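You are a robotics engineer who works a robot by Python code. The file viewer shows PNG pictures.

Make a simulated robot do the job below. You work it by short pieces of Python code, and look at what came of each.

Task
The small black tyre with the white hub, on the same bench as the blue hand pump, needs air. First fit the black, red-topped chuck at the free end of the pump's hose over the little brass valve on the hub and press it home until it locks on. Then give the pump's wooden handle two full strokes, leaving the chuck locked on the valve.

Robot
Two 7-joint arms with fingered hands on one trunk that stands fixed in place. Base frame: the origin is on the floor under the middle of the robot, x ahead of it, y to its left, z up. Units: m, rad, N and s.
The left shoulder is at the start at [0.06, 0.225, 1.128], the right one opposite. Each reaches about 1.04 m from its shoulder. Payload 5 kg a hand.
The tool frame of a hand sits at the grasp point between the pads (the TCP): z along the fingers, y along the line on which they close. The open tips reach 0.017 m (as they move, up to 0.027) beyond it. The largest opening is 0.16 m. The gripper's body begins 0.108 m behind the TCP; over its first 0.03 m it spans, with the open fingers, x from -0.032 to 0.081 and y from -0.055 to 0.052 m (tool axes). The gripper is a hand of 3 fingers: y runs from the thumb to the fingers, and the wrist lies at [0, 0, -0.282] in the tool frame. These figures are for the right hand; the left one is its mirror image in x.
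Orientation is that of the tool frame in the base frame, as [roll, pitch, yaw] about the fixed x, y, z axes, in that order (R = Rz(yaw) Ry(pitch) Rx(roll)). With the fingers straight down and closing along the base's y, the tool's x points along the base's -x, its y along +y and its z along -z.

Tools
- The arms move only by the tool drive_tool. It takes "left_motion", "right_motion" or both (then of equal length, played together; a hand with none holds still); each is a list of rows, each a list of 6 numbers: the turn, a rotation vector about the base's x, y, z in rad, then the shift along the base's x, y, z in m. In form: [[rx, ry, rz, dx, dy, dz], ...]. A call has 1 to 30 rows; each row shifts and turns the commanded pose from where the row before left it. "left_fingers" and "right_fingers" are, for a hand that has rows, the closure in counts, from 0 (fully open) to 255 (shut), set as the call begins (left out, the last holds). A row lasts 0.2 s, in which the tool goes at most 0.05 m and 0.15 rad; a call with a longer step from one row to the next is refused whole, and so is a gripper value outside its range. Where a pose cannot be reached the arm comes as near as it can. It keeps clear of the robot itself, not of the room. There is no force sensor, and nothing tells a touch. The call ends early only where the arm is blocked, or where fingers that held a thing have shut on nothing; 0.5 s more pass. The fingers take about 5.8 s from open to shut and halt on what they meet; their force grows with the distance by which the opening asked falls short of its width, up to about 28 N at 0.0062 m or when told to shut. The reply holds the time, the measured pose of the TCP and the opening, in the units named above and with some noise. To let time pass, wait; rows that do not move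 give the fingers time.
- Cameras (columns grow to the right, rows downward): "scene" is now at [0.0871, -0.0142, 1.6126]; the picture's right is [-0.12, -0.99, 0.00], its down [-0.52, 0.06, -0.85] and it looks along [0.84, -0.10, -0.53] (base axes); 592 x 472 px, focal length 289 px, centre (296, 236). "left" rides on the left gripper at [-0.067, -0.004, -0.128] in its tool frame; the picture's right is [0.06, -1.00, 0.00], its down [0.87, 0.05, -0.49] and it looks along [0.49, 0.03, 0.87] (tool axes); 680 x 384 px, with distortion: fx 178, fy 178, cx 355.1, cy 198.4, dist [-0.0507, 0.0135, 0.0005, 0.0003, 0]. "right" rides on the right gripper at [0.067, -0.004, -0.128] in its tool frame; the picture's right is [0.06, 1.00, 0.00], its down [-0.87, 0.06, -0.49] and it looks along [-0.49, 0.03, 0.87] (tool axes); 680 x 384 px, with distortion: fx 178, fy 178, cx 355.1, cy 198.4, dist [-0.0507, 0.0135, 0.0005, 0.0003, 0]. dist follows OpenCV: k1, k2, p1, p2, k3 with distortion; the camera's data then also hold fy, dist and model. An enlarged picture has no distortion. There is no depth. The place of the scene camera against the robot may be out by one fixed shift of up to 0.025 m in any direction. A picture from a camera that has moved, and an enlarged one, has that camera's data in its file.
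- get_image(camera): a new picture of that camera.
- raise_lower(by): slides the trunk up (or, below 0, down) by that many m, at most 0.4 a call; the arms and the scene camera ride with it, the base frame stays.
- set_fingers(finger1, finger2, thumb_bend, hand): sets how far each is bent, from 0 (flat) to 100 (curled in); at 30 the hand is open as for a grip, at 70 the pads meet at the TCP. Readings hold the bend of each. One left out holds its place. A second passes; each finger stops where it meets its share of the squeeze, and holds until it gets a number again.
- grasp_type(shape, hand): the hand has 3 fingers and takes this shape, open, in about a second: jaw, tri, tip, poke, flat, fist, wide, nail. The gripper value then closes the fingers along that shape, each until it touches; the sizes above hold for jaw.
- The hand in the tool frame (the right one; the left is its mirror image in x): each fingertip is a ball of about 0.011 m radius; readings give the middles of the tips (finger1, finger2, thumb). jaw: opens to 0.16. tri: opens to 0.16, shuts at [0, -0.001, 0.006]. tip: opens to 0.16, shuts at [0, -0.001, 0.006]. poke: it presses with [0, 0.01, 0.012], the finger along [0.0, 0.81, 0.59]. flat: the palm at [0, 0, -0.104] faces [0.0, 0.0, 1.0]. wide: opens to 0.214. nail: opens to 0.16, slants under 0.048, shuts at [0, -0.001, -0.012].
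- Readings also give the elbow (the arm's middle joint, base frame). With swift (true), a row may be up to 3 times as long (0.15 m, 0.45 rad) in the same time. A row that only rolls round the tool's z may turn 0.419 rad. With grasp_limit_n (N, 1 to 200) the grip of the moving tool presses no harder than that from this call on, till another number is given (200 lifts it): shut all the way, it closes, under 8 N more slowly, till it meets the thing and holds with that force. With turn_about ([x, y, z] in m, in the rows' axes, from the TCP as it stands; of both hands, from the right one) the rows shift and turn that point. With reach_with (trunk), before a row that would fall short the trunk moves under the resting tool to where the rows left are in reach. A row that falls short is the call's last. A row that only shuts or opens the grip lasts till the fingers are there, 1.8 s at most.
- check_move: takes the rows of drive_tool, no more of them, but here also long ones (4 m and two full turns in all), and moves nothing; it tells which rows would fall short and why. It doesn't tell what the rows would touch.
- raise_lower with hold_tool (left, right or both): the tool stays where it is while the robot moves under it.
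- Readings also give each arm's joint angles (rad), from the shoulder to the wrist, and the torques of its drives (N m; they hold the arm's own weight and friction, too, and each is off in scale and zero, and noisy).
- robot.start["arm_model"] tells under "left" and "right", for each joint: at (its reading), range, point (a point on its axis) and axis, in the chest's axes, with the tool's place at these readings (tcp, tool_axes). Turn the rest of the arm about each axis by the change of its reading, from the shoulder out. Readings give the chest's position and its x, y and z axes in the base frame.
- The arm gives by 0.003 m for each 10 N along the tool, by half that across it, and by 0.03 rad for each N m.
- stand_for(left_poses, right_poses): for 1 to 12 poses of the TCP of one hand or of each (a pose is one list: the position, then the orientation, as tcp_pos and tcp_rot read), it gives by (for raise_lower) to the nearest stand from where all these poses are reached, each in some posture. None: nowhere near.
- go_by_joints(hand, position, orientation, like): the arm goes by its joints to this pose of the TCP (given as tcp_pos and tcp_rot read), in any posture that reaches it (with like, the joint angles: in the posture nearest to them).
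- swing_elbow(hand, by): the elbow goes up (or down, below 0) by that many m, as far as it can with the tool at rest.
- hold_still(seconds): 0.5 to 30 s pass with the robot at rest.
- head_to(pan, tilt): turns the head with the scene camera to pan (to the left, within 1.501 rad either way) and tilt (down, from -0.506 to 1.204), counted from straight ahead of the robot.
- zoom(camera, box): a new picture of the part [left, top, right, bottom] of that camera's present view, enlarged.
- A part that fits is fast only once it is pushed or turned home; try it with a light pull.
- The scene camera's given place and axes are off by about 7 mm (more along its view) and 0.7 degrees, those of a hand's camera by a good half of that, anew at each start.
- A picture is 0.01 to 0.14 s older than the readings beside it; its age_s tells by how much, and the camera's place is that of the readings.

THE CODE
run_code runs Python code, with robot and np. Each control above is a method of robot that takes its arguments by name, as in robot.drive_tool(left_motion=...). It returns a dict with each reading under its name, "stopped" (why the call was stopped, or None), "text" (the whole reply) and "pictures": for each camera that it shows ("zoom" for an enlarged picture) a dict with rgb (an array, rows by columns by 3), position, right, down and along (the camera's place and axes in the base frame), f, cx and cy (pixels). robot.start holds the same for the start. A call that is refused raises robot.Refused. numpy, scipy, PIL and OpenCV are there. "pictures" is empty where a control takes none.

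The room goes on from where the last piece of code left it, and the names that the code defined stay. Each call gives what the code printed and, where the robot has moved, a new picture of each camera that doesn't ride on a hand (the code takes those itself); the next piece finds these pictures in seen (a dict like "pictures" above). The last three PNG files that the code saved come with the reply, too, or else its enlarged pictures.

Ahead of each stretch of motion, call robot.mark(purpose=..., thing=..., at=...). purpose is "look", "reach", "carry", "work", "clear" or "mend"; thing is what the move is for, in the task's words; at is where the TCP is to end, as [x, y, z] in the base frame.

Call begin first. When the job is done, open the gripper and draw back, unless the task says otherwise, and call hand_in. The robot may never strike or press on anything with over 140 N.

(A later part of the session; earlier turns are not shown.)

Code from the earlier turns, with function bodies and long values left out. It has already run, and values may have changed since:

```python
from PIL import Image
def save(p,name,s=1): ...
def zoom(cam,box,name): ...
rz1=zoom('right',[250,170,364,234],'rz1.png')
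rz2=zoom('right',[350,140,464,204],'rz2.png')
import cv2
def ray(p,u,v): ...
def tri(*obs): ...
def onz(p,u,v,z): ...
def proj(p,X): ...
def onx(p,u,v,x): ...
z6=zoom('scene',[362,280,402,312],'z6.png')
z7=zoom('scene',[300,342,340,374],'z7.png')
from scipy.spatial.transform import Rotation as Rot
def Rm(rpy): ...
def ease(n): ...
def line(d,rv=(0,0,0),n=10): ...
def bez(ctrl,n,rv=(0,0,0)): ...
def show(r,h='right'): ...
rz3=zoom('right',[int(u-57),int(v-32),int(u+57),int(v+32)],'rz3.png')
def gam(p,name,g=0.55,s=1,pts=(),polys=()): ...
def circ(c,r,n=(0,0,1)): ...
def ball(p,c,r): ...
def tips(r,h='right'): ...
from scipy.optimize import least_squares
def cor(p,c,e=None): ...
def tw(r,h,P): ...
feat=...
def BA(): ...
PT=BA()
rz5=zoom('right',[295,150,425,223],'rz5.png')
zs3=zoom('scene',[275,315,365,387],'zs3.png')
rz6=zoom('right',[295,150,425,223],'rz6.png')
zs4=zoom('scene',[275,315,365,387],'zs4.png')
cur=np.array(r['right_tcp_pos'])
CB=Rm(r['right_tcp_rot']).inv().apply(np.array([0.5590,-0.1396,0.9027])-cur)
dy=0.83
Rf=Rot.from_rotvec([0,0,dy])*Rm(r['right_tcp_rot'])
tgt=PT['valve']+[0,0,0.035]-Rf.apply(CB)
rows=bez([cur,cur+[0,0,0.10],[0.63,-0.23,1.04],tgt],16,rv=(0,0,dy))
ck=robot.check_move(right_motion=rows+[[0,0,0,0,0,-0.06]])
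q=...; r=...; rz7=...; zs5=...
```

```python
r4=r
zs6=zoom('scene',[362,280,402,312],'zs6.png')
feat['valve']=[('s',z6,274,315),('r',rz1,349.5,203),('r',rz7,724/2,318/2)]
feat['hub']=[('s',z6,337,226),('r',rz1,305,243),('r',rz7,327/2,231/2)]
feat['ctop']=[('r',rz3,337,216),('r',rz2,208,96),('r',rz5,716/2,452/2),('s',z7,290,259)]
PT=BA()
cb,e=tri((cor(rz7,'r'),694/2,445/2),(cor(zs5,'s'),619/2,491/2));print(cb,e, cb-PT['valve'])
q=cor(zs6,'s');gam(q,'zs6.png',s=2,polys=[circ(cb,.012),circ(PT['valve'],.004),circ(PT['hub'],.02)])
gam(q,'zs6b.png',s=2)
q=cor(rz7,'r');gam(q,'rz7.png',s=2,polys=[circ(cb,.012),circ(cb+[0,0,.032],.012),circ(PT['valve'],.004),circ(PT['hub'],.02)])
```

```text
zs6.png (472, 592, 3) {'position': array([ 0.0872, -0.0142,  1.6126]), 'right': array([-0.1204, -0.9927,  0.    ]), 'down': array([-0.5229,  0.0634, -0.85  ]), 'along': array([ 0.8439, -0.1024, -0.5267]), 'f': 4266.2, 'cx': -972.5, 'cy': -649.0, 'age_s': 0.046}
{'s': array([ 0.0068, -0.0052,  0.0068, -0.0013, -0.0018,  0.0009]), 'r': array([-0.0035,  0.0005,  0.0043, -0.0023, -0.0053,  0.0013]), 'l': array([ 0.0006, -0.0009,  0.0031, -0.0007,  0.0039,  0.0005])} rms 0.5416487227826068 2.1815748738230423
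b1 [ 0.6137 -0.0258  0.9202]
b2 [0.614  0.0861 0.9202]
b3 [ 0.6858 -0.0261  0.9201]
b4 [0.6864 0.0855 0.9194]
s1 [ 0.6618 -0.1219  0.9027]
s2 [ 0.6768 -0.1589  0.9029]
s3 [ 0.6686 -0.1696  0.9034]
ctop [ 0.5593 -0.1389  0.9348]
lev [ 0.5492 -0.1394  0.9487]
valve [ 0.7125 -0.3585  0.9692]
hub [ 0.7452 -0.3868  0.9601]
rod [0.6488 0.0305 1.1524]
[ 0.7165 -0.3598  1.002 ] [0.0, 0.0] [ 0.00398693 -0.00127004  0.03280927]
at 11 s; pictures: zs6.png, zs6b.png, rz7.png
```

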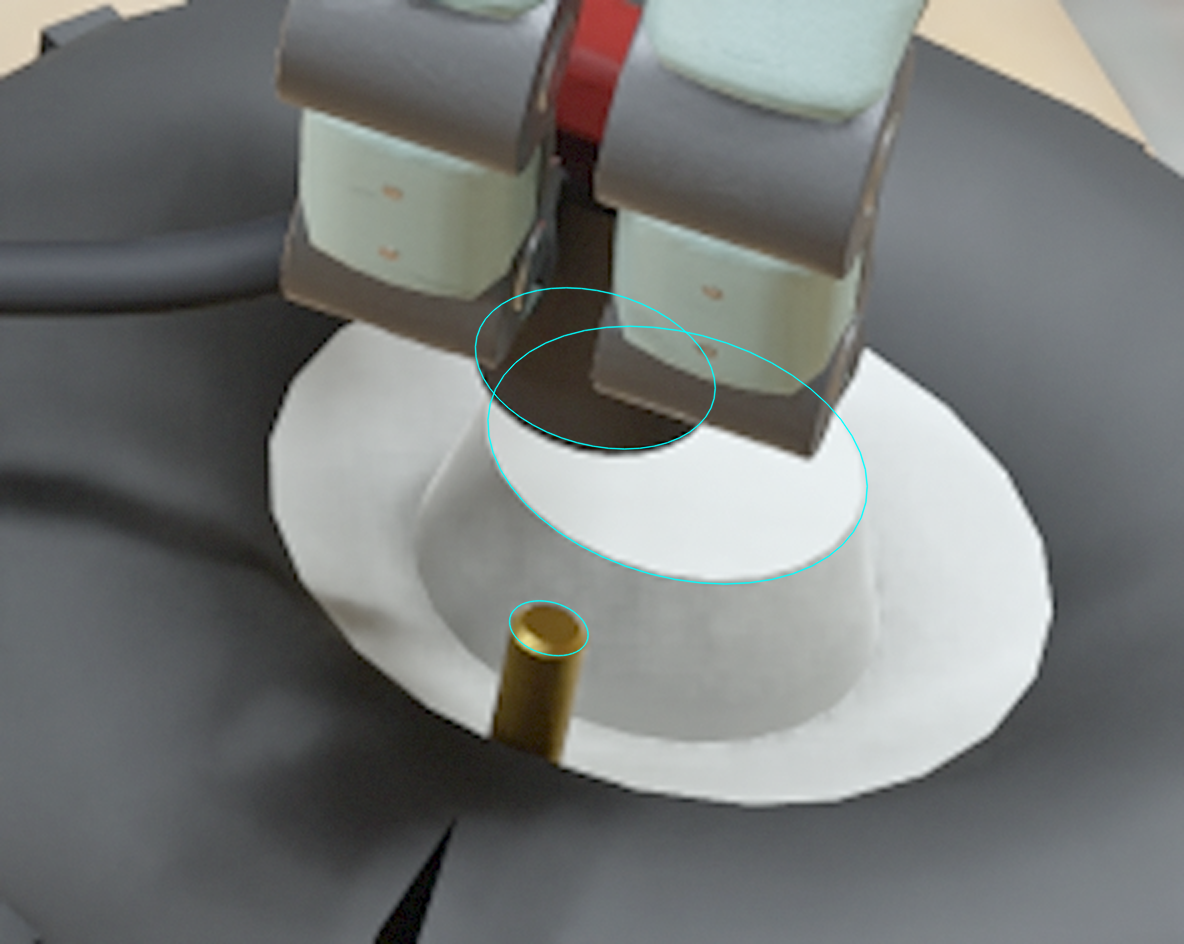

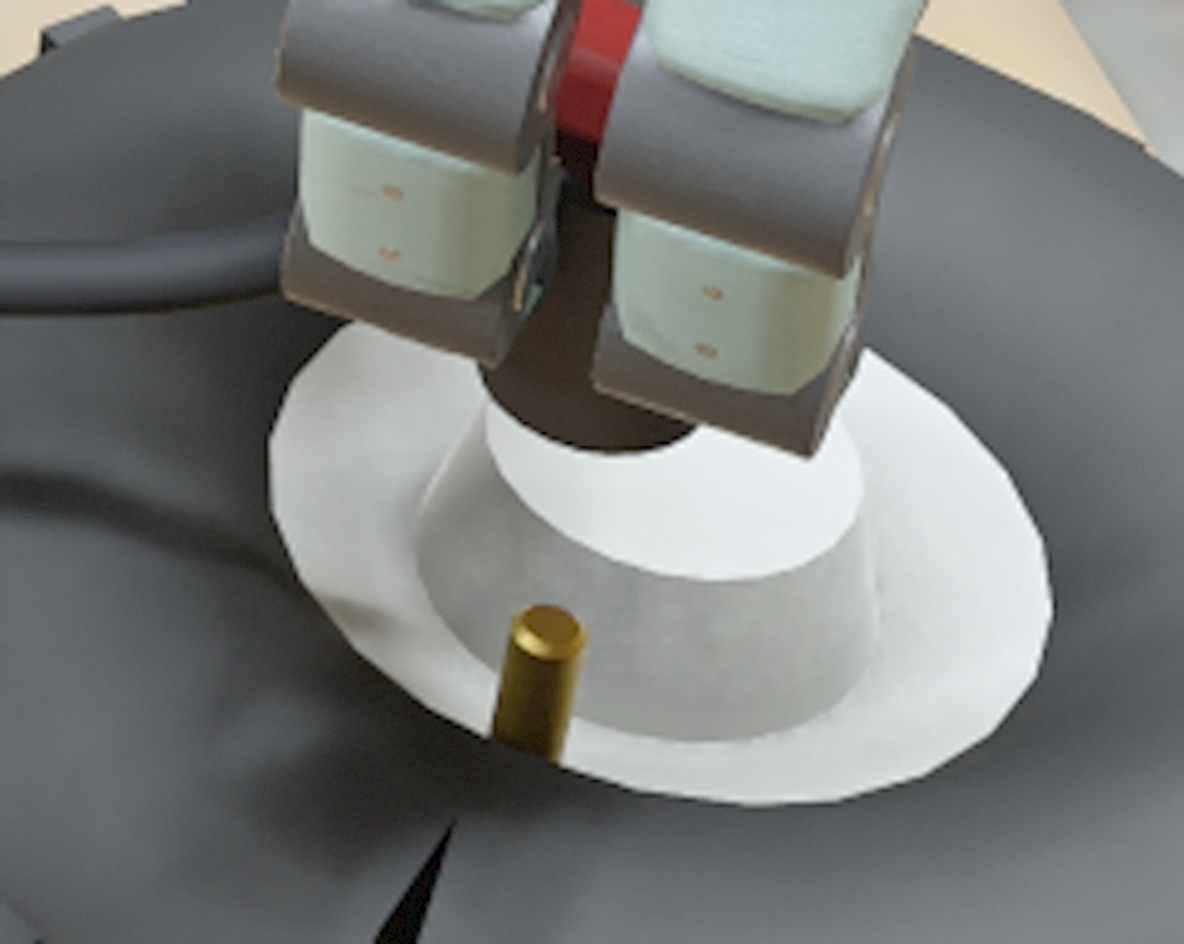

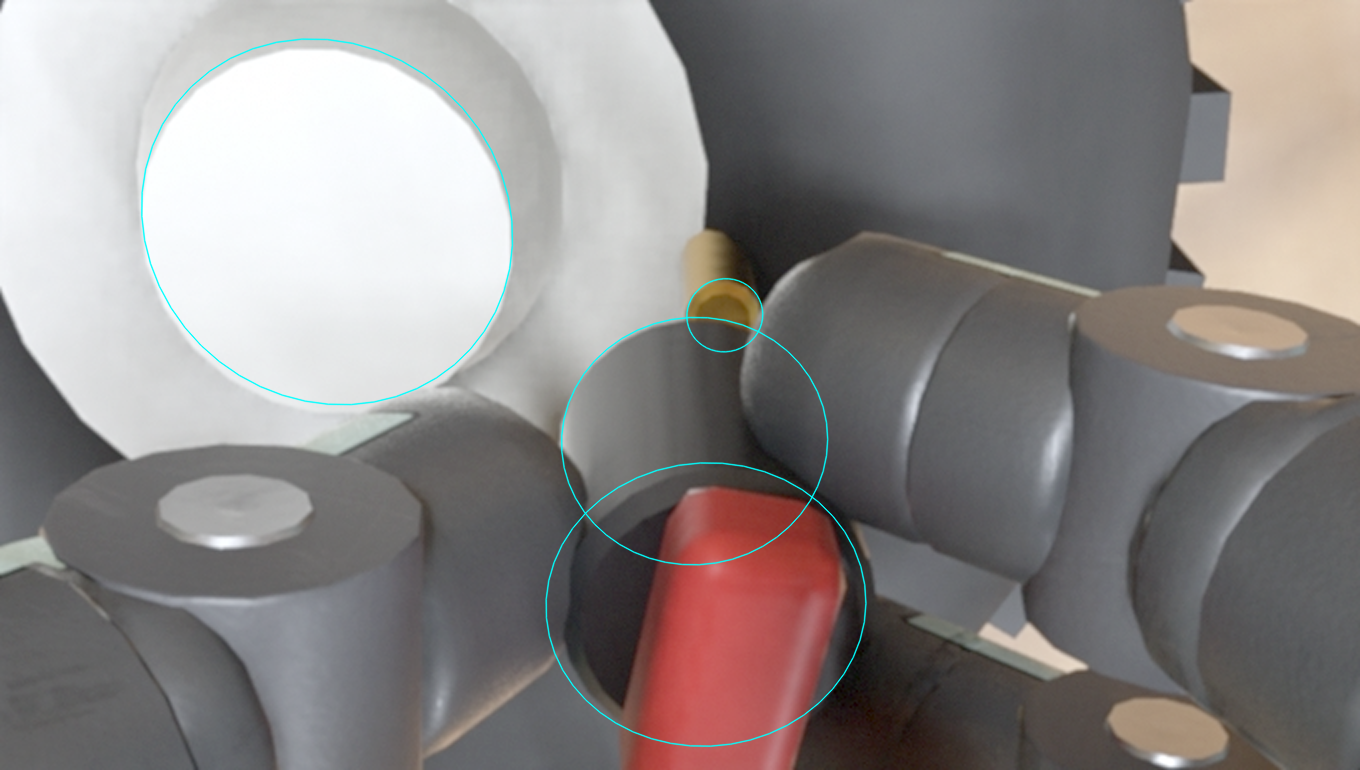

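```python
cb,e=tri((cor(rz7,'r'),693/2,443/2),(cor(zs6,'s'),594/2,372/2))
vv,e2=tri((cor(rz7,'r'),724/2,320/2),(cor(zs6,'s'),548/2,628/2));print(cb,e,vv,e2,cb-vv)
cur=np.array(r['right_tcp_pos'])
CB=Rm(r['right_tcp_rot']).inv().apply(cb-cur);print(CB)
d=vv+[0,0,0.005]-cb
rows=bez([[0,0,0],[d[0],d[1],d[2]*.5],d],6,rv=0.028*np.array([0.584,0.812,0]))
try: ck=robot.check_move(right_motion=rows+[[0,0,0,0,0,-0.03]],turn_about=list(cb-cur))
except Exception as ex: print(ex); ck=robot.check_move(right_motion=rows+[[0,0,0,0,0,-0.03]])
print(ck['text'])
if ck['text'].startswith('every'):
    robot.mark(purpose='carry',thing='black, red-topped chuck',at=list(cur+d))
    r=robot.drive_tool(right_motion=rows,turn_about=list(cb-cur)); show(r)
    cb=tw(r,'right',CB);print(cb,cb-vv)
    zs7=zoom('scene',[362,280,402,312],'zs7.png')
    q=cor(zs7,'s');gam(q,'zs7.png',s=2,polys=[circ(cb,.012),circ(vv,.004)])
    rz8=zoom('right',[295,135,425,208],'rz8.png')
    q=cor(rz8,'r');gam(q,'rz8.png',s=2,polys=[circ(cb,.012),circ(cb+[0,0,.032],.012),circ(vv,.004),circ(PT['hub'],.02)])
```

```text
[ 0.7166 -0.3598  1.0014] [0.0001, 0.0001] [ 0.7126 -0.3583  0.9694] [0.0002, 0.0002] [ 0.004  -0.0015  0.032 ]
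[-0.00169875  0.00149665  0.03049597]
every row is in reach
right fingertips at the last pose, as now bent (base frame): [[0.693, -0.364, 0.969], [0.709, -0.338, 0.969], [0.728, -0.37, 0.97]]
t 12.3 stopped None
  tcp_pos [0.7131, -0.3607, 1.0046]
  tcp_rot [3.108, -0.003, -2.193]
  opening 0.0122
  bend [68.0, 67.0, 66.0]
  fingertips [[0.015, 0.0138, 0.0057], [-0.0154, 0.0161, 0.0068], [0.0001, -0.0183, 0.0039]]
  joint angles [0.234, 0.81, 0.241, 1.038, -0.998, 1.609, -2.932]
  joint torques [-13.66, -24.85, 4.89, -8.14, 0.31, 0.31, 0.03]
  chest [0.0007, -0.0003, 1.1273]
[ 0.71198909 -0.35792503  0.97416654] [-0.00061091  0.00037497  0.00476654]
zs7.png (472, 592, 3) {'position': array([ 0.0874, -0.0143,  1.6126]), 'right': array([-1.204e-01, -9.927e-01, -1.000e-04]), 'down': array([-0.523 ,  0.0635, -0.85  ]), 'along': array([ 0.8438, -0.1023, -0.5268]), 'f': 4266.2, 'cx': -972.5, 'cy': -649.0, 'age_s': 0.054}
rz8.png (385, 680, 3) {'position': array([ 0.682 , -0.4183,  1.1314]), 'right': array([-0.8475,  0.5297,  0.0325]), 'down': array([0.475 , 0.7298, 0.4917]), 'along': array([ 0.2367,  0.4322, -0.8701]), 'f': 919.0, 'cx': 314.2, 'cy': 333.5, 'age_s': 0.025}
at 12 s; pictures: scene, zs7.png, rz8.png
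```

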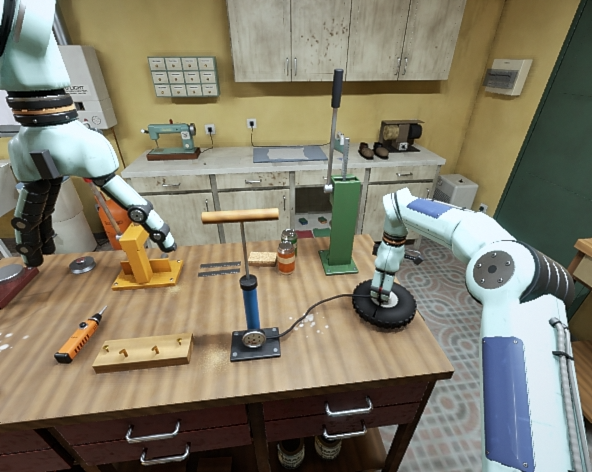

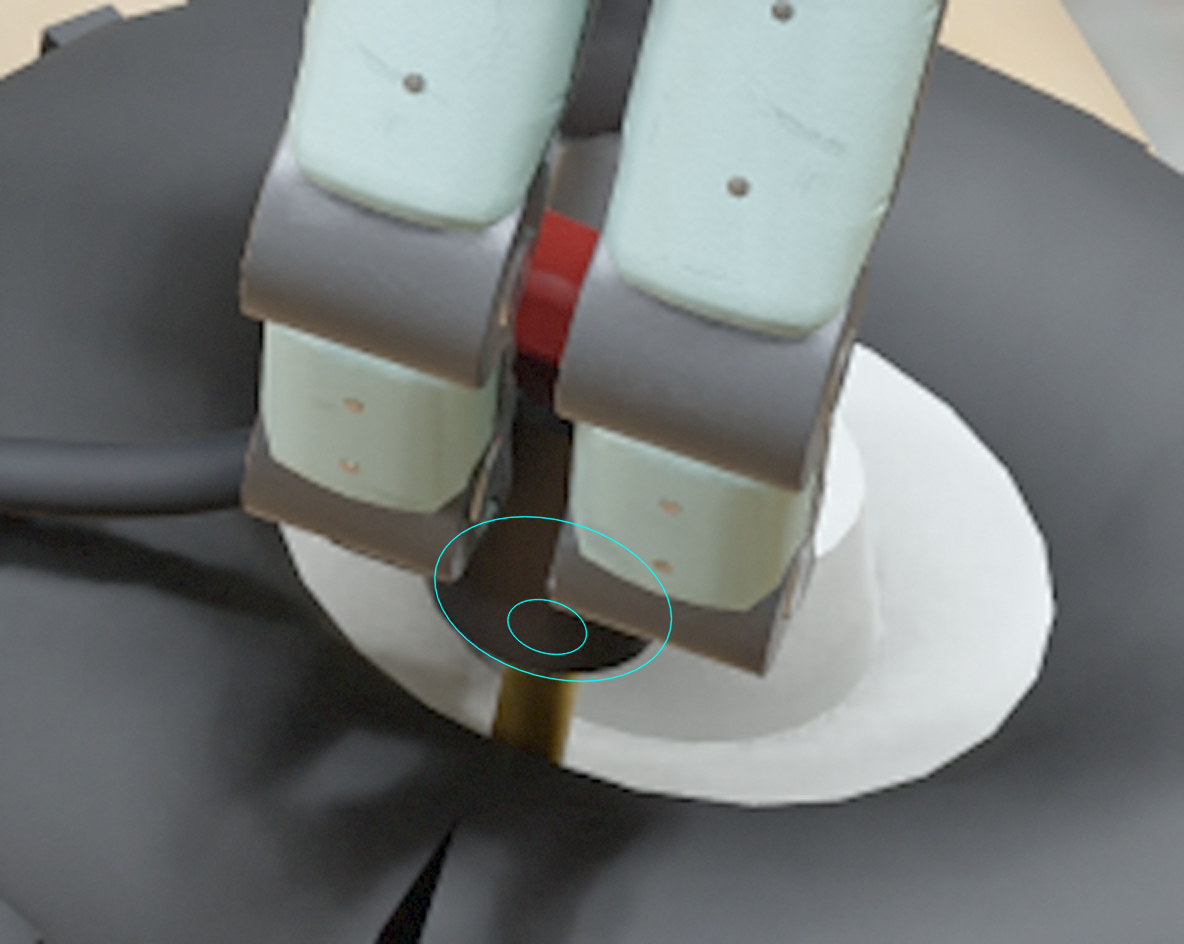

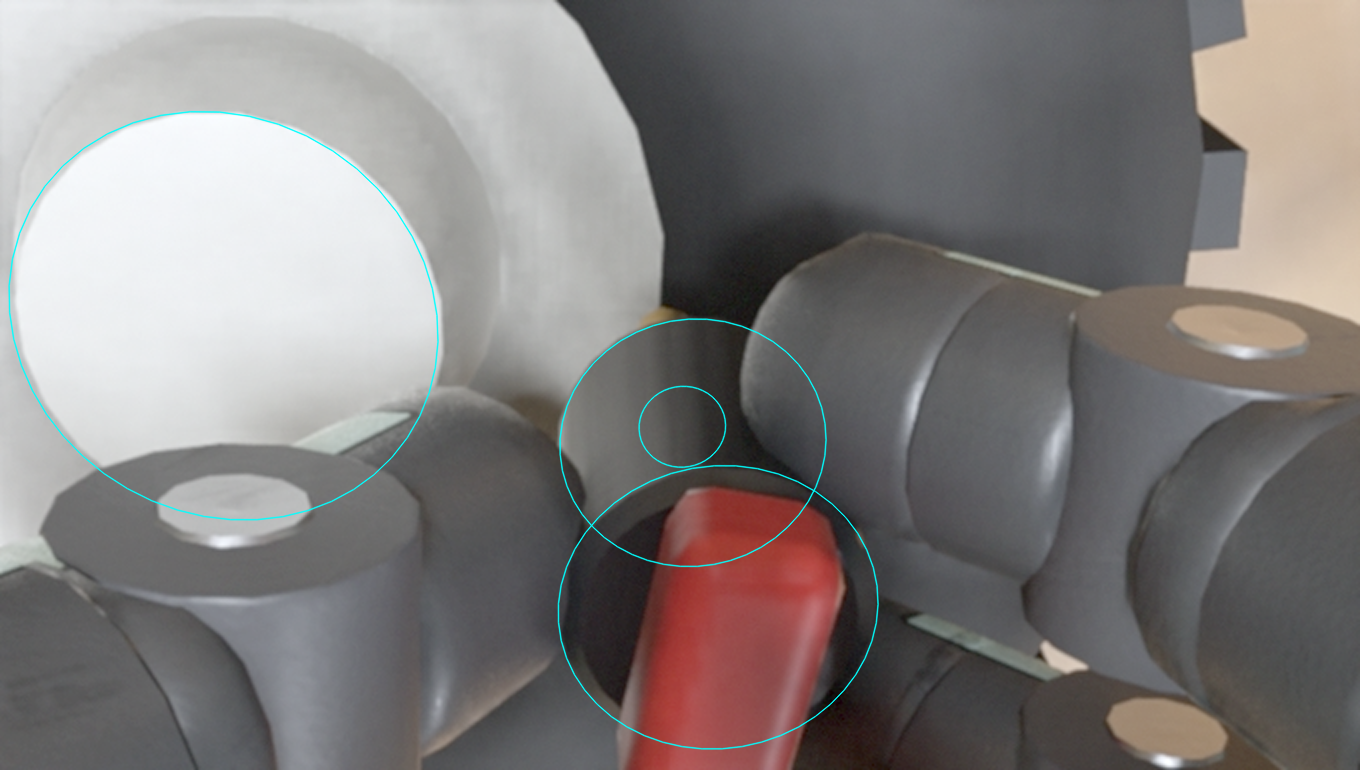

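```python
AM=robot.start['arm_model']
def fk(h,q):
    m=AM[h];P=np.array(m['point'],float);A=np.array(m['axis'],float);T=np.array(m['tcp'],float)
    for i in range(7):
        Rr=Rot.from_rotvec(A[i]/np.linalg.norm(A[i])*(q[i]-m['at'][i]))
        for j in range(i+1,7): P[j]=P[i]+Rr.apply(P[j]-P[i]);A[j]=Rr.apply(A[j])
        T=P[i]+Rr.apply(T-P[i])
    return T,np.array([np.cross(A[i],T-P[i]) for i in range(7)]),A
def force(r,r0,h='right'):
    T,J,A=fk(h,r[h+'_joint angles'])
    dt=np.array(r[h+'_joint torques'])-np.array(r0[h+'_joint torques'])
    return np.linalg.lstsq(J,dt,rcond=None)[0].round(1)
r5=r
cur=np.array(r['right_tcp_pos'])
robot.mark(purpose='work',thing='chuck onto the brass valve',at=list(cur+[0,0,-0.02]))
r=robot.drive_tool(right_motion=line([0.0001,-0.0001,-0.016],n=7)); show(r)
cb=tw(r,'right',CB);print('mouth-valve',cb-vv,'force',force(r,r5))
zs8=zoom('scene',[362,280,402,312],'zs8.png')
q=cor(zs8,'s');gam(q,'zs8.png',s=2,polys=[circ(cb,.012),circ(vv,.004)])
rz9=zoom('right',[295,135,425,208],'rz9.png')
q=cor(rz9,'r');gam(q,'rz9.png',s=2,polys=[circ(cb,.012),circ(cb+[0,0,.032],.012),circ(PT['hub'],.02)])
```

```text
t 13.7 stopped None
  tcp_pos [0.7125, -0.3614, 1.0002]
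  tcp_rot [3.113, 0.005, -2.194]
  opening 0.0131
  bend [69.0, 68.0, 66.0]
  fingertips [[0.015, 0.0138, 0.0057], [-0.0154, 0.0161, 0.0068], [0.0001, -0.0183, 0.0039]]
  joint angles [0.239, 0.812, 0.243, 1.051, -0.993, 1.583, -2.918]
  joint torques [-9.91, -12.0, 2.74, -1.96, 0.74, -0.24, 0.02]
  chest [-0.0017, 0.0007, 1.1284]
mouth-valve [-0.00094247 -0.00021503  0.00036816] force [  1.1   1.5 -20.2]
zs8.png (472, 592, 3) {'position': array([ 0.0853, -0.0138,  1.613 ]), 'right': array([-1.209e-01, -9.927e-01,  2.000e-04]), 'down': array([-0.5218,  0.0634, -0.8507]), 'along': array([ 0.8445, -0.1029, -0.5256]), 'f': 4266.2, 'cx': -972.5, 'cy': -649.0, 'age_s': 0.043}
rz9.png (385, 680, 3) {'position': array([ 0.68  , -0.4185,  1.1272]), 'right': array([-0.8469,  0.5312,  0.0253]), 'down': array([0.4717, 0.7285, 0.4967]), 'along': array([ 0.2454,  0.4326, -0.8676]), 'f': 919.0, 'cx': 314.2, 'cy': 333.5, 'age_s': 0.048}
at 14 s; pictures: scene, zs8.png, rz9.png
```

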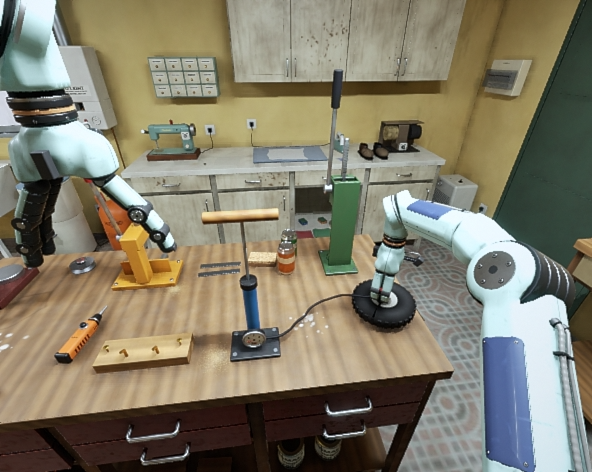

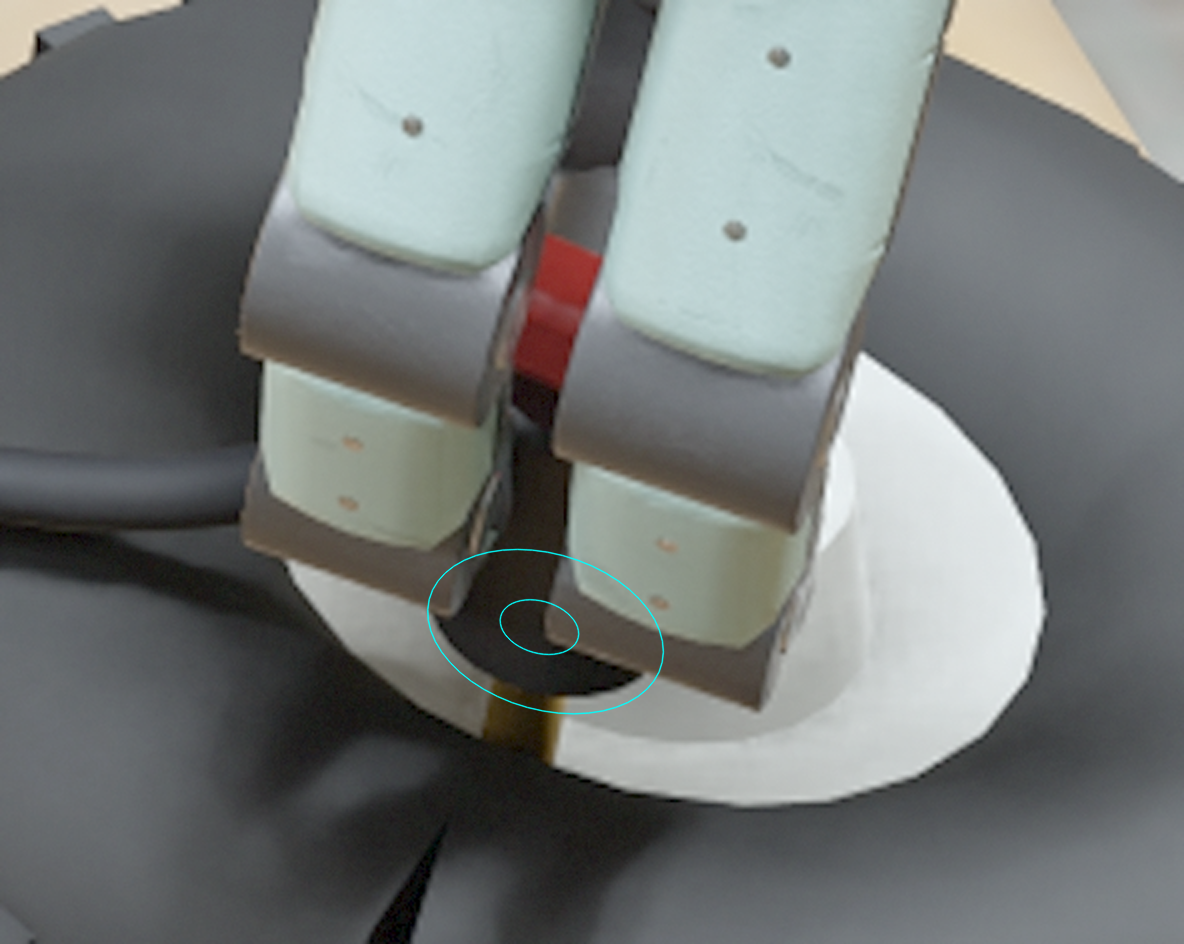

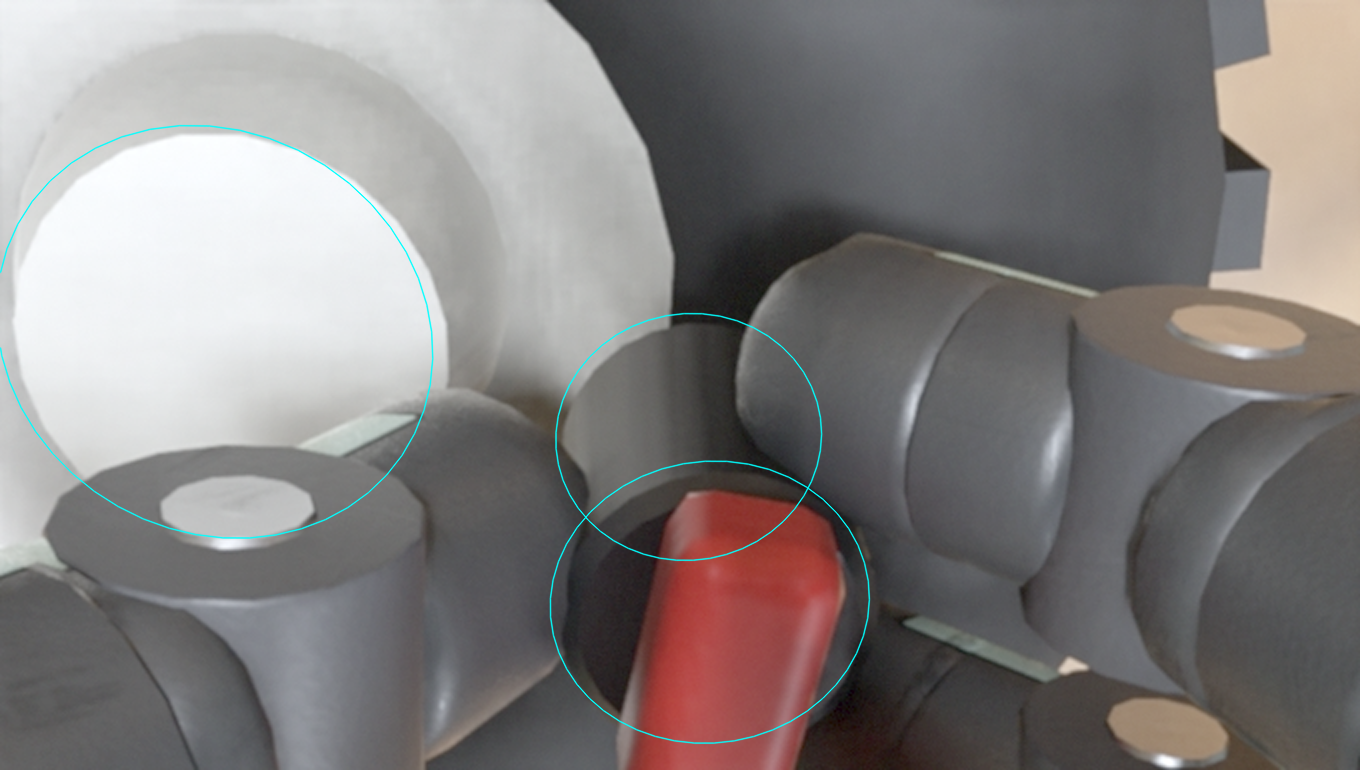

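```python
r6=r
from scipy.ndimage import map_coordinates, gaussian_filter
def edges(p,c,rad,box,w=8,n=180,sign=1,thr=1.5):
    g=gaussian_filter(np.asarray(p['rgb'],float).mean(2),0.8);out=[]
    uc=proj(p,c)
    for t in np.linspace(0,2*np.pi,n,endpoint=False):
        a=proj(p,c+rad*np.array([np.cos(t),np.sin(t),0]));b=proj(p,c+rad*np.array([np.cos(t+.01),np.sin(t+.01),0]))
        tt=(b-a)/np.linalg.norm(b-a);nn=np.array([tt[1],-tt[0]]); nn*=np.sign(nn@(a-uc))
        s=np.arange(-w,w+.01,.1);pp=a+s[:,None]*nn
        val=map_coordinates(g,[pp[:,1],pp[:,0]],order=3,mode='nearest');gr=np.gradient(val,.1)*sign
        i=gr.argmax()
        if 2<i<len(s)-3 and gr[i]>thr and any(bx[0]<=pp[i,0]*2<=bx[2] and bx[1]<=pp[i,1]*2<=bx[3] for bx in box): out.append(pp[i])
    return np.array(out)
def onzf(p,u,v,z):
    o,d=ray(p,u,v);return (o+d*(z-o[2])/d[2])
def fitc(p,E,z,rad=None):
    Q=np.array([onzf(p,u,v,z)[:2] for u,v in E]); 
    A=np.c_[2*Q,np.ones(len(Q))];s=np.linalg.lstsq(A,(Q**2).sum(1),rcond=None)[0];c0=s[:2]
    if rad is None:
        f=least_squares(lambda x:(np.linalg.norm(Q-x[:2],axis=1)-x[2])*1e3,np.r_[c0,np.sqrt(s[2]+c0@c0)],loss='soft_l1',f_scale=.1)
    else:
        f=least_squares(lambda x:(np.linalg.norm(Q-x[:2],axis=1)-rad)*1e3,c0,loss='soft_l1',f_scale=.1)
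    return f.x,len(Q),np.std(f.fun)
H=PT['hub']
res={}
for nm,p,k,rr,cbox,hbox in (
 ('zs6',zs6,'s',r4,[(470,375,695,470)],[(480,420,800,600),(820,470,880,600)]),
 ('zs7',zs7,'s',r5,[(425,585,495,690),(580,645,650,690)],None),
 ('zs8',zs8,'s',r6,[(425,620,487,710),(568,678,640,710)],None),
 ('rz7',rz7,'r',r4,[(550,310,685,440)],[(130,40,530,370)]),
 ('rz8',rz8,'r',r5,[(550,310,645,420)],[(5,100,450,380)]),
 ('rz9',rz9,'r',r6,[(550,310,665,420)],[(5,100,460,380)])):
    q=cor(p,k);c=tw(rr,'right',CB)
    E=edges(q,c,.0117,cbox,w=12);print(nm,'pred',c.round(4),'free',fitc(q,E,c[2]),'fix',fitc(q,E,c[2],.0116))
    res[nm]=E
    if hbox:
        Eh=edges(q,H,.02,hbox,sign=-1);print('   hub',fitc(q,Eh,H[2]));res[nm+'h']=Eh
    a=cv2.resize((255*(np.asarray(p['rgb'])/255.)**.55).astype(np.uint8),None,fx=2,fy=2)
    for u,v in list(E)+(list(Eh) if hbox else []): cv2.circle(a,(int(u*2+1),int(v*2+1)),1,(0,255,0),-1)
    if nm in('zs8','rz9','rz7'): Image.fromarray(a).save(nm+'e.png')
```

```text
zs6 pred [ 0.7166 -0.3598  1.0014] free (array([ 0.71597722, -0.35937048,  0.011597  ]), 66, np.float64(0.06915083427499397)) fix (array([ 0.71598042, -0.35937236]), 66, np.float64(0.06917976720896603))
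   hub (array([ 0.74589756, -0.3867094 ,  0.01986873]), 88, np.float64(0.07379021974673398))
zs7 pred [ 0.712  -0.3579  0.9742] free (array([ 0.71258045, -0.35699939,  0.01169054]), 52, np.float64(0.3961748421565025)) fix (array([ 0.71245044, -0.35692445]), 52, np.float64(0.38318341572104797))
zs8 pred [ 0.7117 -0.3585  0.9698] free (array([ 0.71386195, -0.35929763,  0.0118209 ]), 50, np.float64(0.048886053445333436)) fix (array([ 0.71360192, -0.35915232]), 50, np.float64(0.06582179190311759))
rz7 pred [ 0.7166 -0.3598  1.0014] free (array([ 0.71665852, -0.36049381,  0.01097063]), 43, np.float64(0.09476517499982107)) fix (array([ 0.71647968, -0.35982082]), 43, np.float64(0.11245332504835272))
   hub (array([ 0.74587637, -0.38614808,  0.02000137]), 140, np.float64(0.2005722087841461))
rz8 pred [ 0.712  -0.3579  0.9742] free (array([ 0.71229961, -0.36034309,  0.00984139]), 27, np.float64(0.08997774184674948)) fix (array([ 0.71186518, -0.35857381]), 27, np.float64(0.1371079953912992))
   hub (array([ 0.74469534, -0.38660673,  0.01989692]), 105, np.float64(0.12349879215111556))
rz9 pred [ 0.7117 -0.3585  0.9698] free (array([ 0.71172083, -0.35916532,  0.01026353]), 31, np.float64(0.3004139300593152)) fix (array([ 0.71160971, -0.35778783]), 31, np.float64(0.3521084724569347))
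   hub (array([ 0.7445854 , -0.385468  ,  0.02018605]), 73, np.float64(0.3259181020704787))
at 14 s; pictures: zs8e.png, rz7e.png, rz9e.png
```

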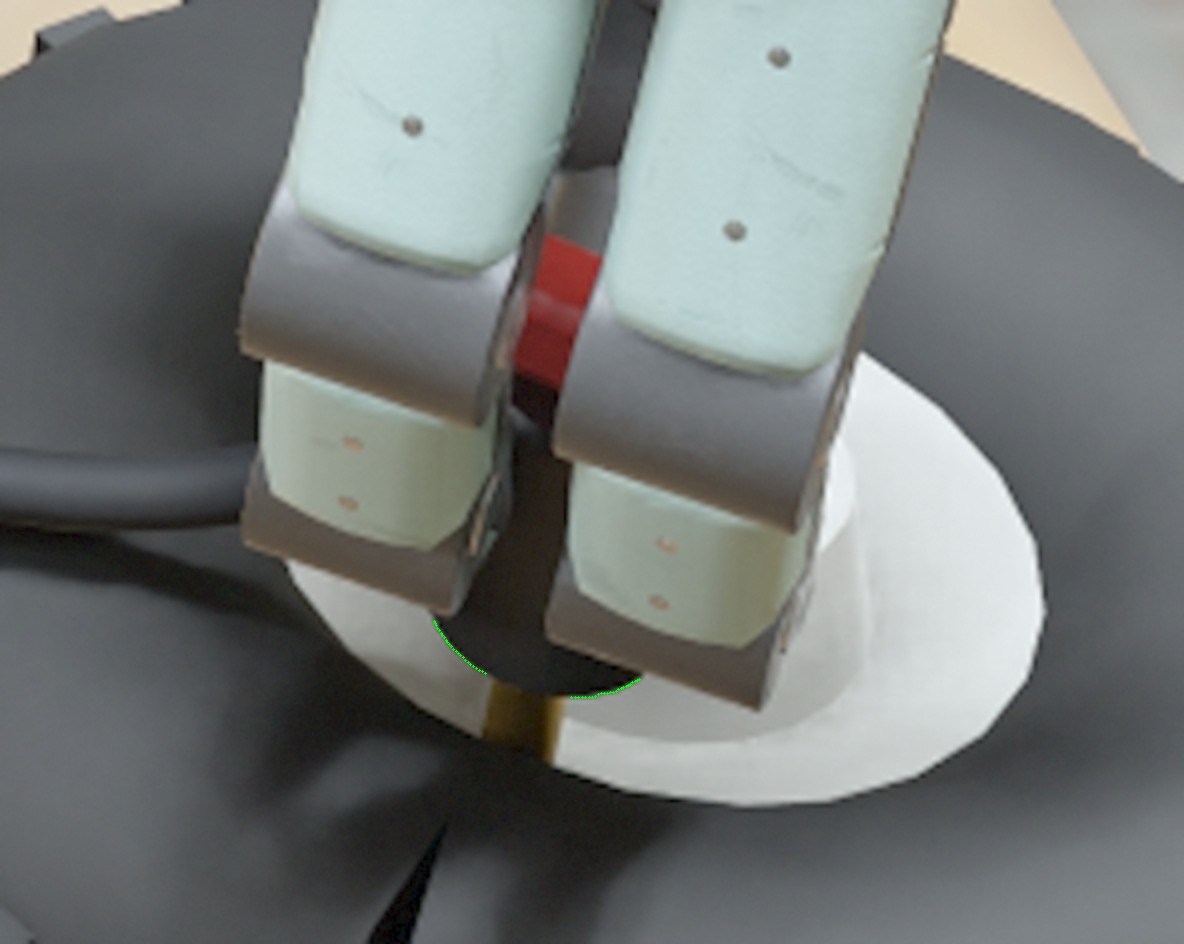

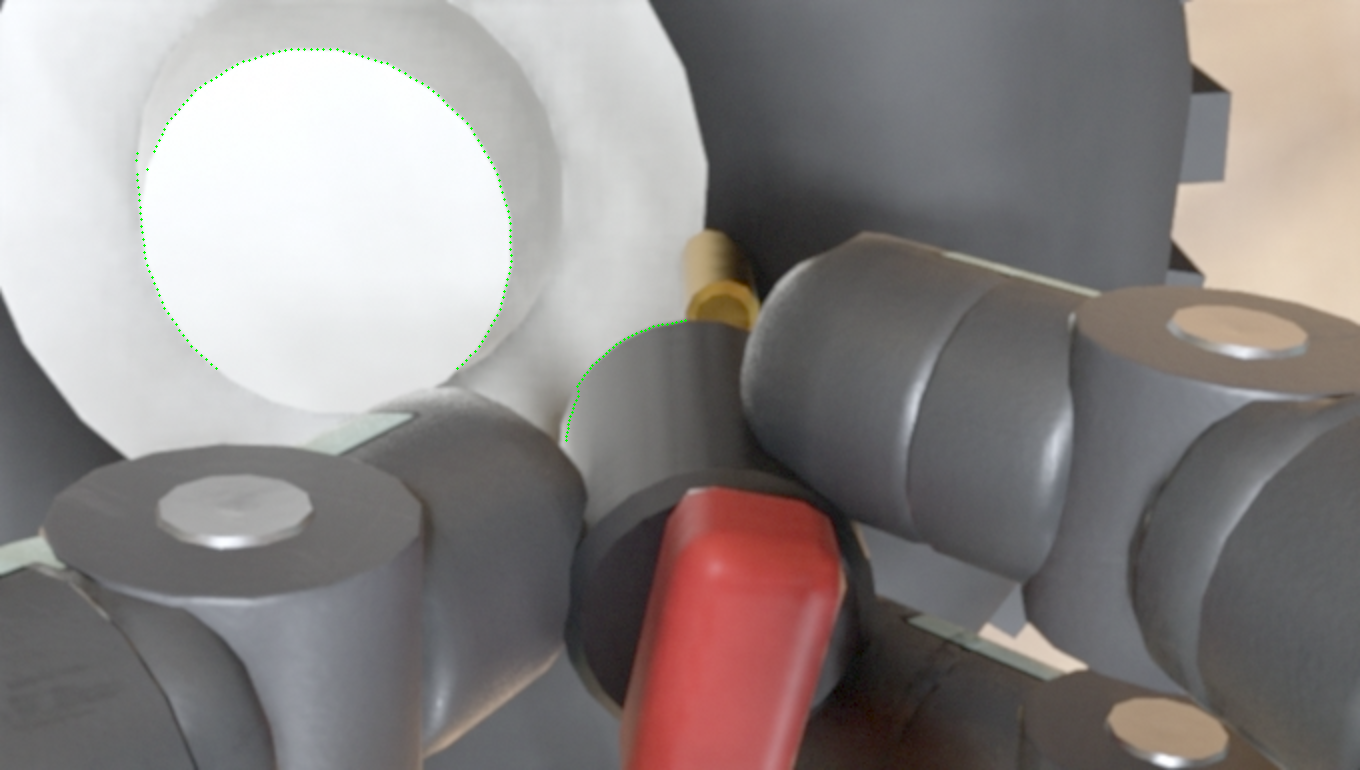

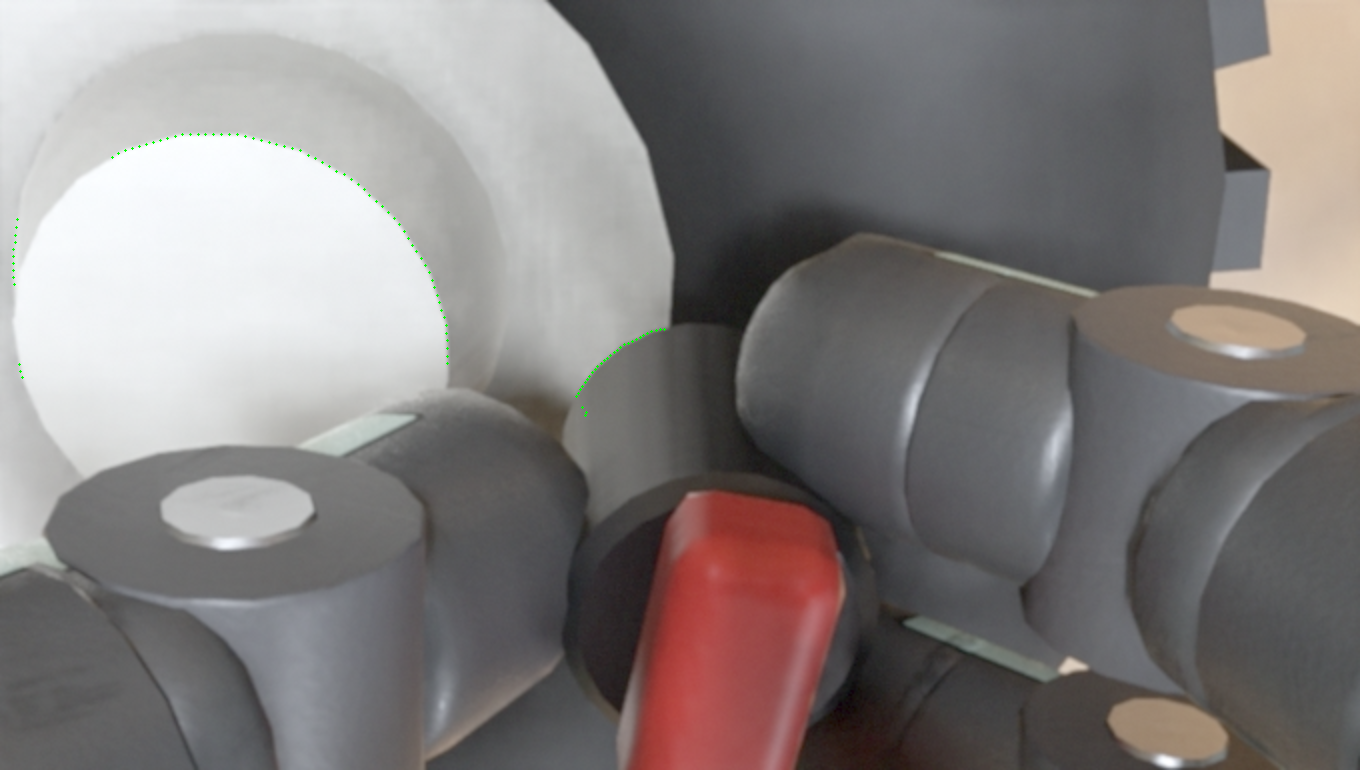

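```python
def stem(p,rows_,u0,u1):
    a=np.asarray(p['rgb'],float);g=gaussian_filter(a.mean(2),.7);out=[]
    for v in rows_:
        s=np.arange(u0,u1,.1);val=map_coordinates(g,[np.full_like(s,v),s],order=3);gr=np.gradient(val)
        out.append((s[gr.argmin()],s[gr.argmax()],v))
    return np.array(out)
az=np.array([0.7126-0.09,-0.3583+0.02]);az/=np.linalg.norm(az);lat=np.array([az[1],-az[0]]);print(az,lat)
for nm,p,rws,rr in(('zs6',zs6,range(335,358,2),r4),('zs7',zs7,range(344,358,2),r5),('zs8',zs8,range(352,360),r6)):
    q=cor(p,'s');S=stem(q,rws,235,300)
    pts=np.array([onzf(q,(a+b)/2,v,.958)[:2] for a,b,v in S]); w=np.mean(S[:,1]-S[:,0])
    c=fitc(q,res[nm],tw(rr,'right',CB)[2],.0117)[0]
    print(nm,'stem lat',np.median((pts-vv[:2])@lat)*1e3,np.std((pts-vv[:2])@lat)*1e3,'w',w,'chuck lat',(c-vv[:2])@lat*1e3,'along',(c-vv[:2])@az*1e3)
for nm,p,rr in(('rz7',rz7,r4),('rz8',rz8,r5),('rz9',rz9,r6)):
    q=cor(p,'r');Eh=res[nm+'h'];Eh=Eh[~((Eh[:,0]*2<(150 if nm=='rz7' else 30))&(Eh[:,1]*2<(200 if nm=='rz7' else 300)))]
    h=fitc(q,Eh,H[2],.0199)
    E=res[nm];E=E[E[:,1]*2<385]
    c=fitc(q,E,tw(rr,'right',CB)[2],.0117)
    print(nm,h,c)
    d=(c[0]-h[0])-(vv[:2]-np.array([0.74588,-0.38615]));print('   lat',d@lat*1e3,'along',d@az*1e3)
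rz10=zoom('right',[335,152,395,200],'rz10.png');gam(rz10,'rz10.png',g=.45,s=2)
a=np.asarray(rz7['rgb'])[100:260,260:440];Image.fromarray(cv2.resize((255*(a/255.)**.55).astype(np.uint8),None,fx=6,fy=6,interpolation=cv2.INTER_CUBIC)).save('crop.png')
```

```text
[ 0.8786657  -0.47743753] [-0.47743753 -0.8786657 ]
zs6 stem lat 0.13318336102169773 0.06012545310762303 w 38.0166666666645 chuck lat -0.669809660648959 along 3.605781540709298
zs7 stem lat 0.21035004149735378 0.07211393677365886 w 37.499999999997875 chuck lat -1.1332906786837067 along -0.6225816232892745
zs8 stem lat 0.21000979384590568 1.4288573583037172 w 32.84999999999813 chuck lat 0.27170838226310484 along 1.421510062460837
rz7 (array([ 0.74581364, -0.38619499]), 132, np.float64(0.06941552278828368)) (array([ 0.71679206, -0.35975424]), 29, np.float64(0.03348384137552304))
   lat -0.7948718906153429 along 4.414548045600618
rz8 (array([ 0.74468933, -0.38659315]), 94, np.float64(0.051555837815201386)) (array([ 0.71202358, -0.35845295]), 20, np.float64(0.025995387135375185))
   lat -0.5482554573223326 along 0.4011669567046951
rz9 (array([ 0.74427233, -0.38556253]), 63, np.float64(0.05163752015955373)) (array([ 0.71166393, -0.35768334]), 24, np.float64(0.03434619163922847))
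   lat -0.34628996754626556 along 0.5761763888276576
rz10.png (385, 680, 3) {'position': array([ 0.68  , -0.4185,  1.1272]), 'right': array([-0.8469,  0.5312,  0.0253]), 'down': array([0.4717, 0.7285, 0.4967]), 'along': array([ 0.2454,  0.4326, -0.8676]), 'f': 1419.0, 'cx': 260.7, 'cy': 372.1, 'age_s': 0.048}
at 14 s; pictures: rz10.png, crop.png
```

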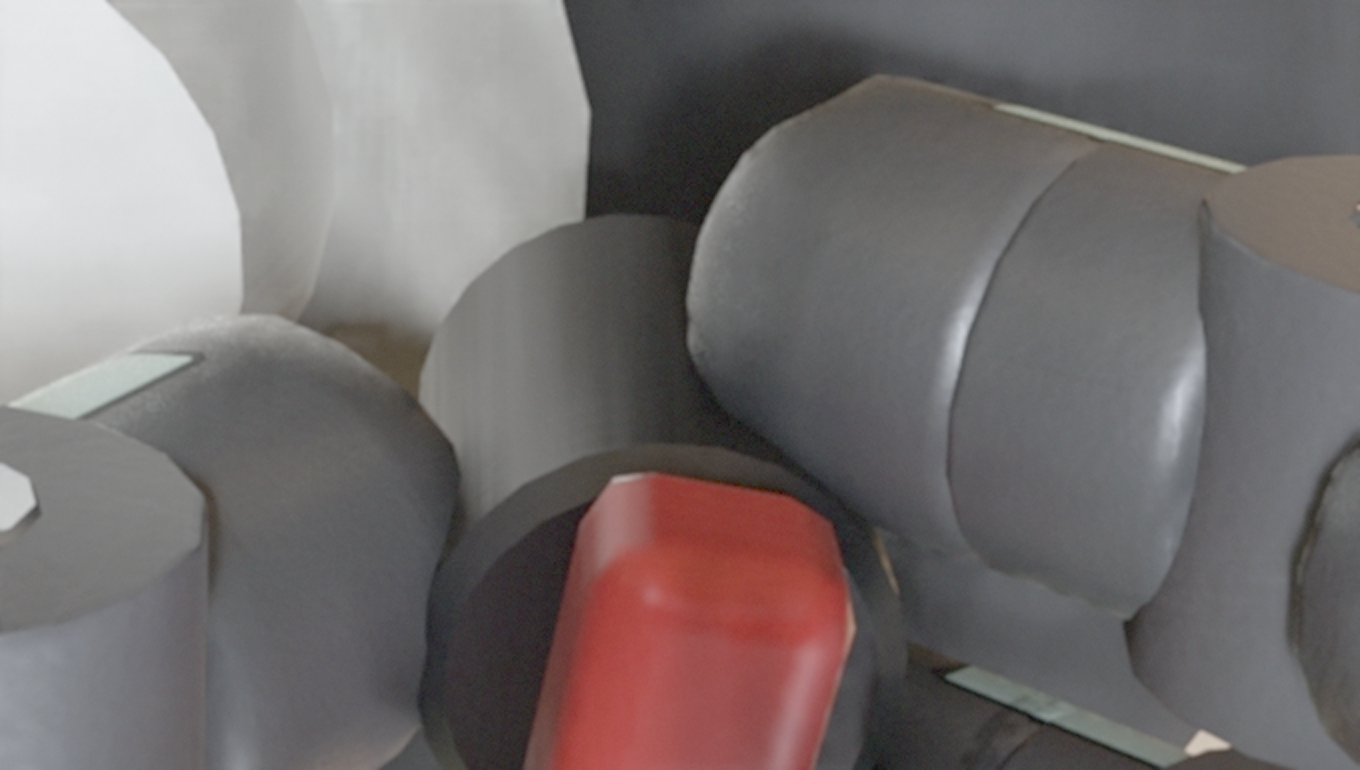

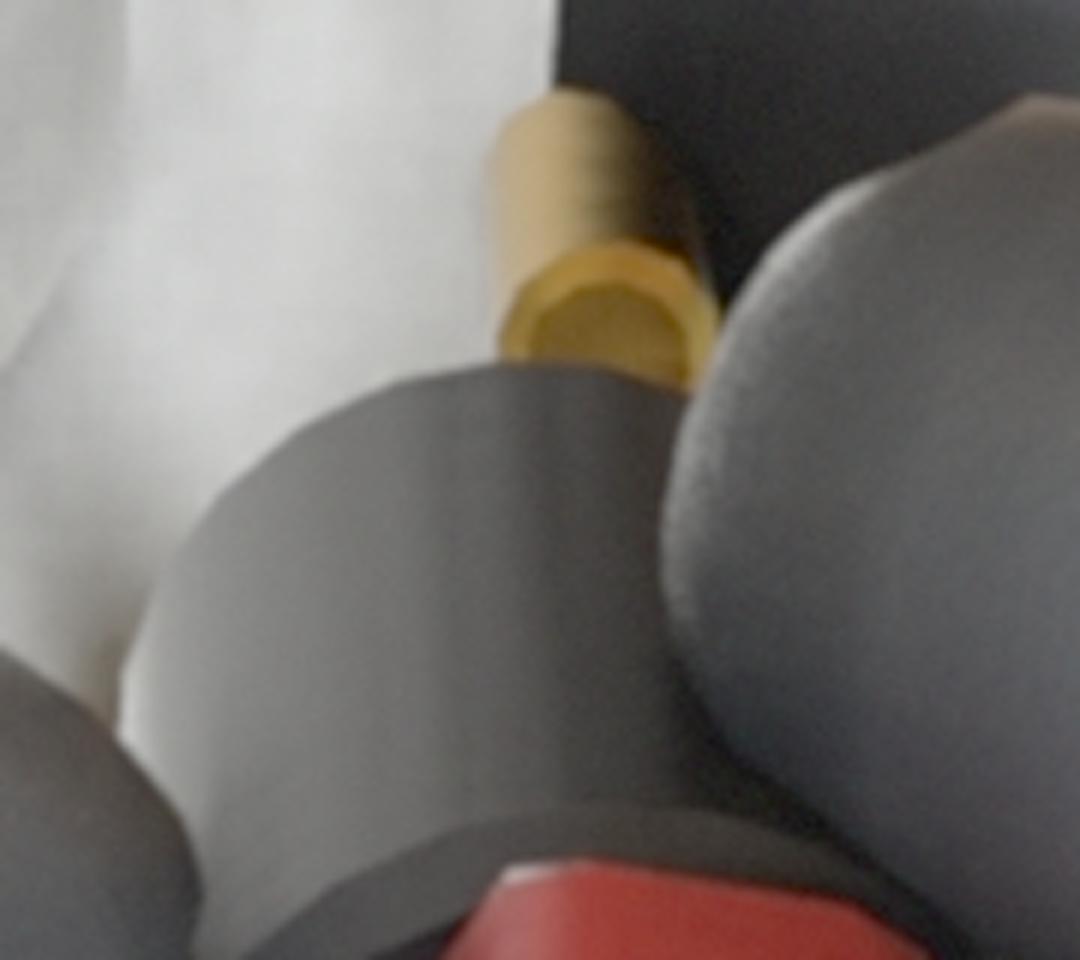

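```python
def look(tag):
    cb=tw(r,'right',CB);print('mouth-valve',((cb-vv)*1e3).round(1),'force',force(r,r5))
    s=robot.zoom(camera='scene',box=[362,280,402,312])['pictures']['zoom']
    q=cor(s,'s');gam(q,'s'+tag+'.png',s=2,polys=[circ(vv,.004)])
    h=robot.zoom(camera='right',box=[285,135,415,208])['pictures']['zoom']
    q=cor(h,'r');gam(q,'h'+tag+'.png',s=2,polys=[circ(cb,.012),circ(cb+[0,0,.032],.012),circ(PT['hub'],.02)])
    return s,h
r=robot.drive_tool(right_motion=line([0,0,-0.007],n=4)+[[0]*6]); show(r); r7=r
s7,h7=look('7')
```

```text
t 14.9 stopped None
  tcp_pos [0.7124, -0.3623, 0.9985]
  tcp_rot [3.12, 0.006, -2.195]
  opening 0.0148
  bend [69.0, 68.0, 66.0]
  fingertips [[0.0146, 0.0125, 0.0051], [-0.0146, 0.0155, 0.0065], [-0.0005, -0.0178, 0.0027]]
  joint angles [0.241, 0.812, 0.243, 1.054, -0.991, 1.574, -2.911]
  joint torques [-8.57, -4.92, 2.78, 2.56, 1.1, -0.34, 0.11]
  chest [-0.0019, -0.0006, 1.1284]
mouth-valve [-0.8 -1.2 -1.3] force [ -0.1   4.  -30.6]
at 15 s; pictures: scene, s7.png, h7.png
```

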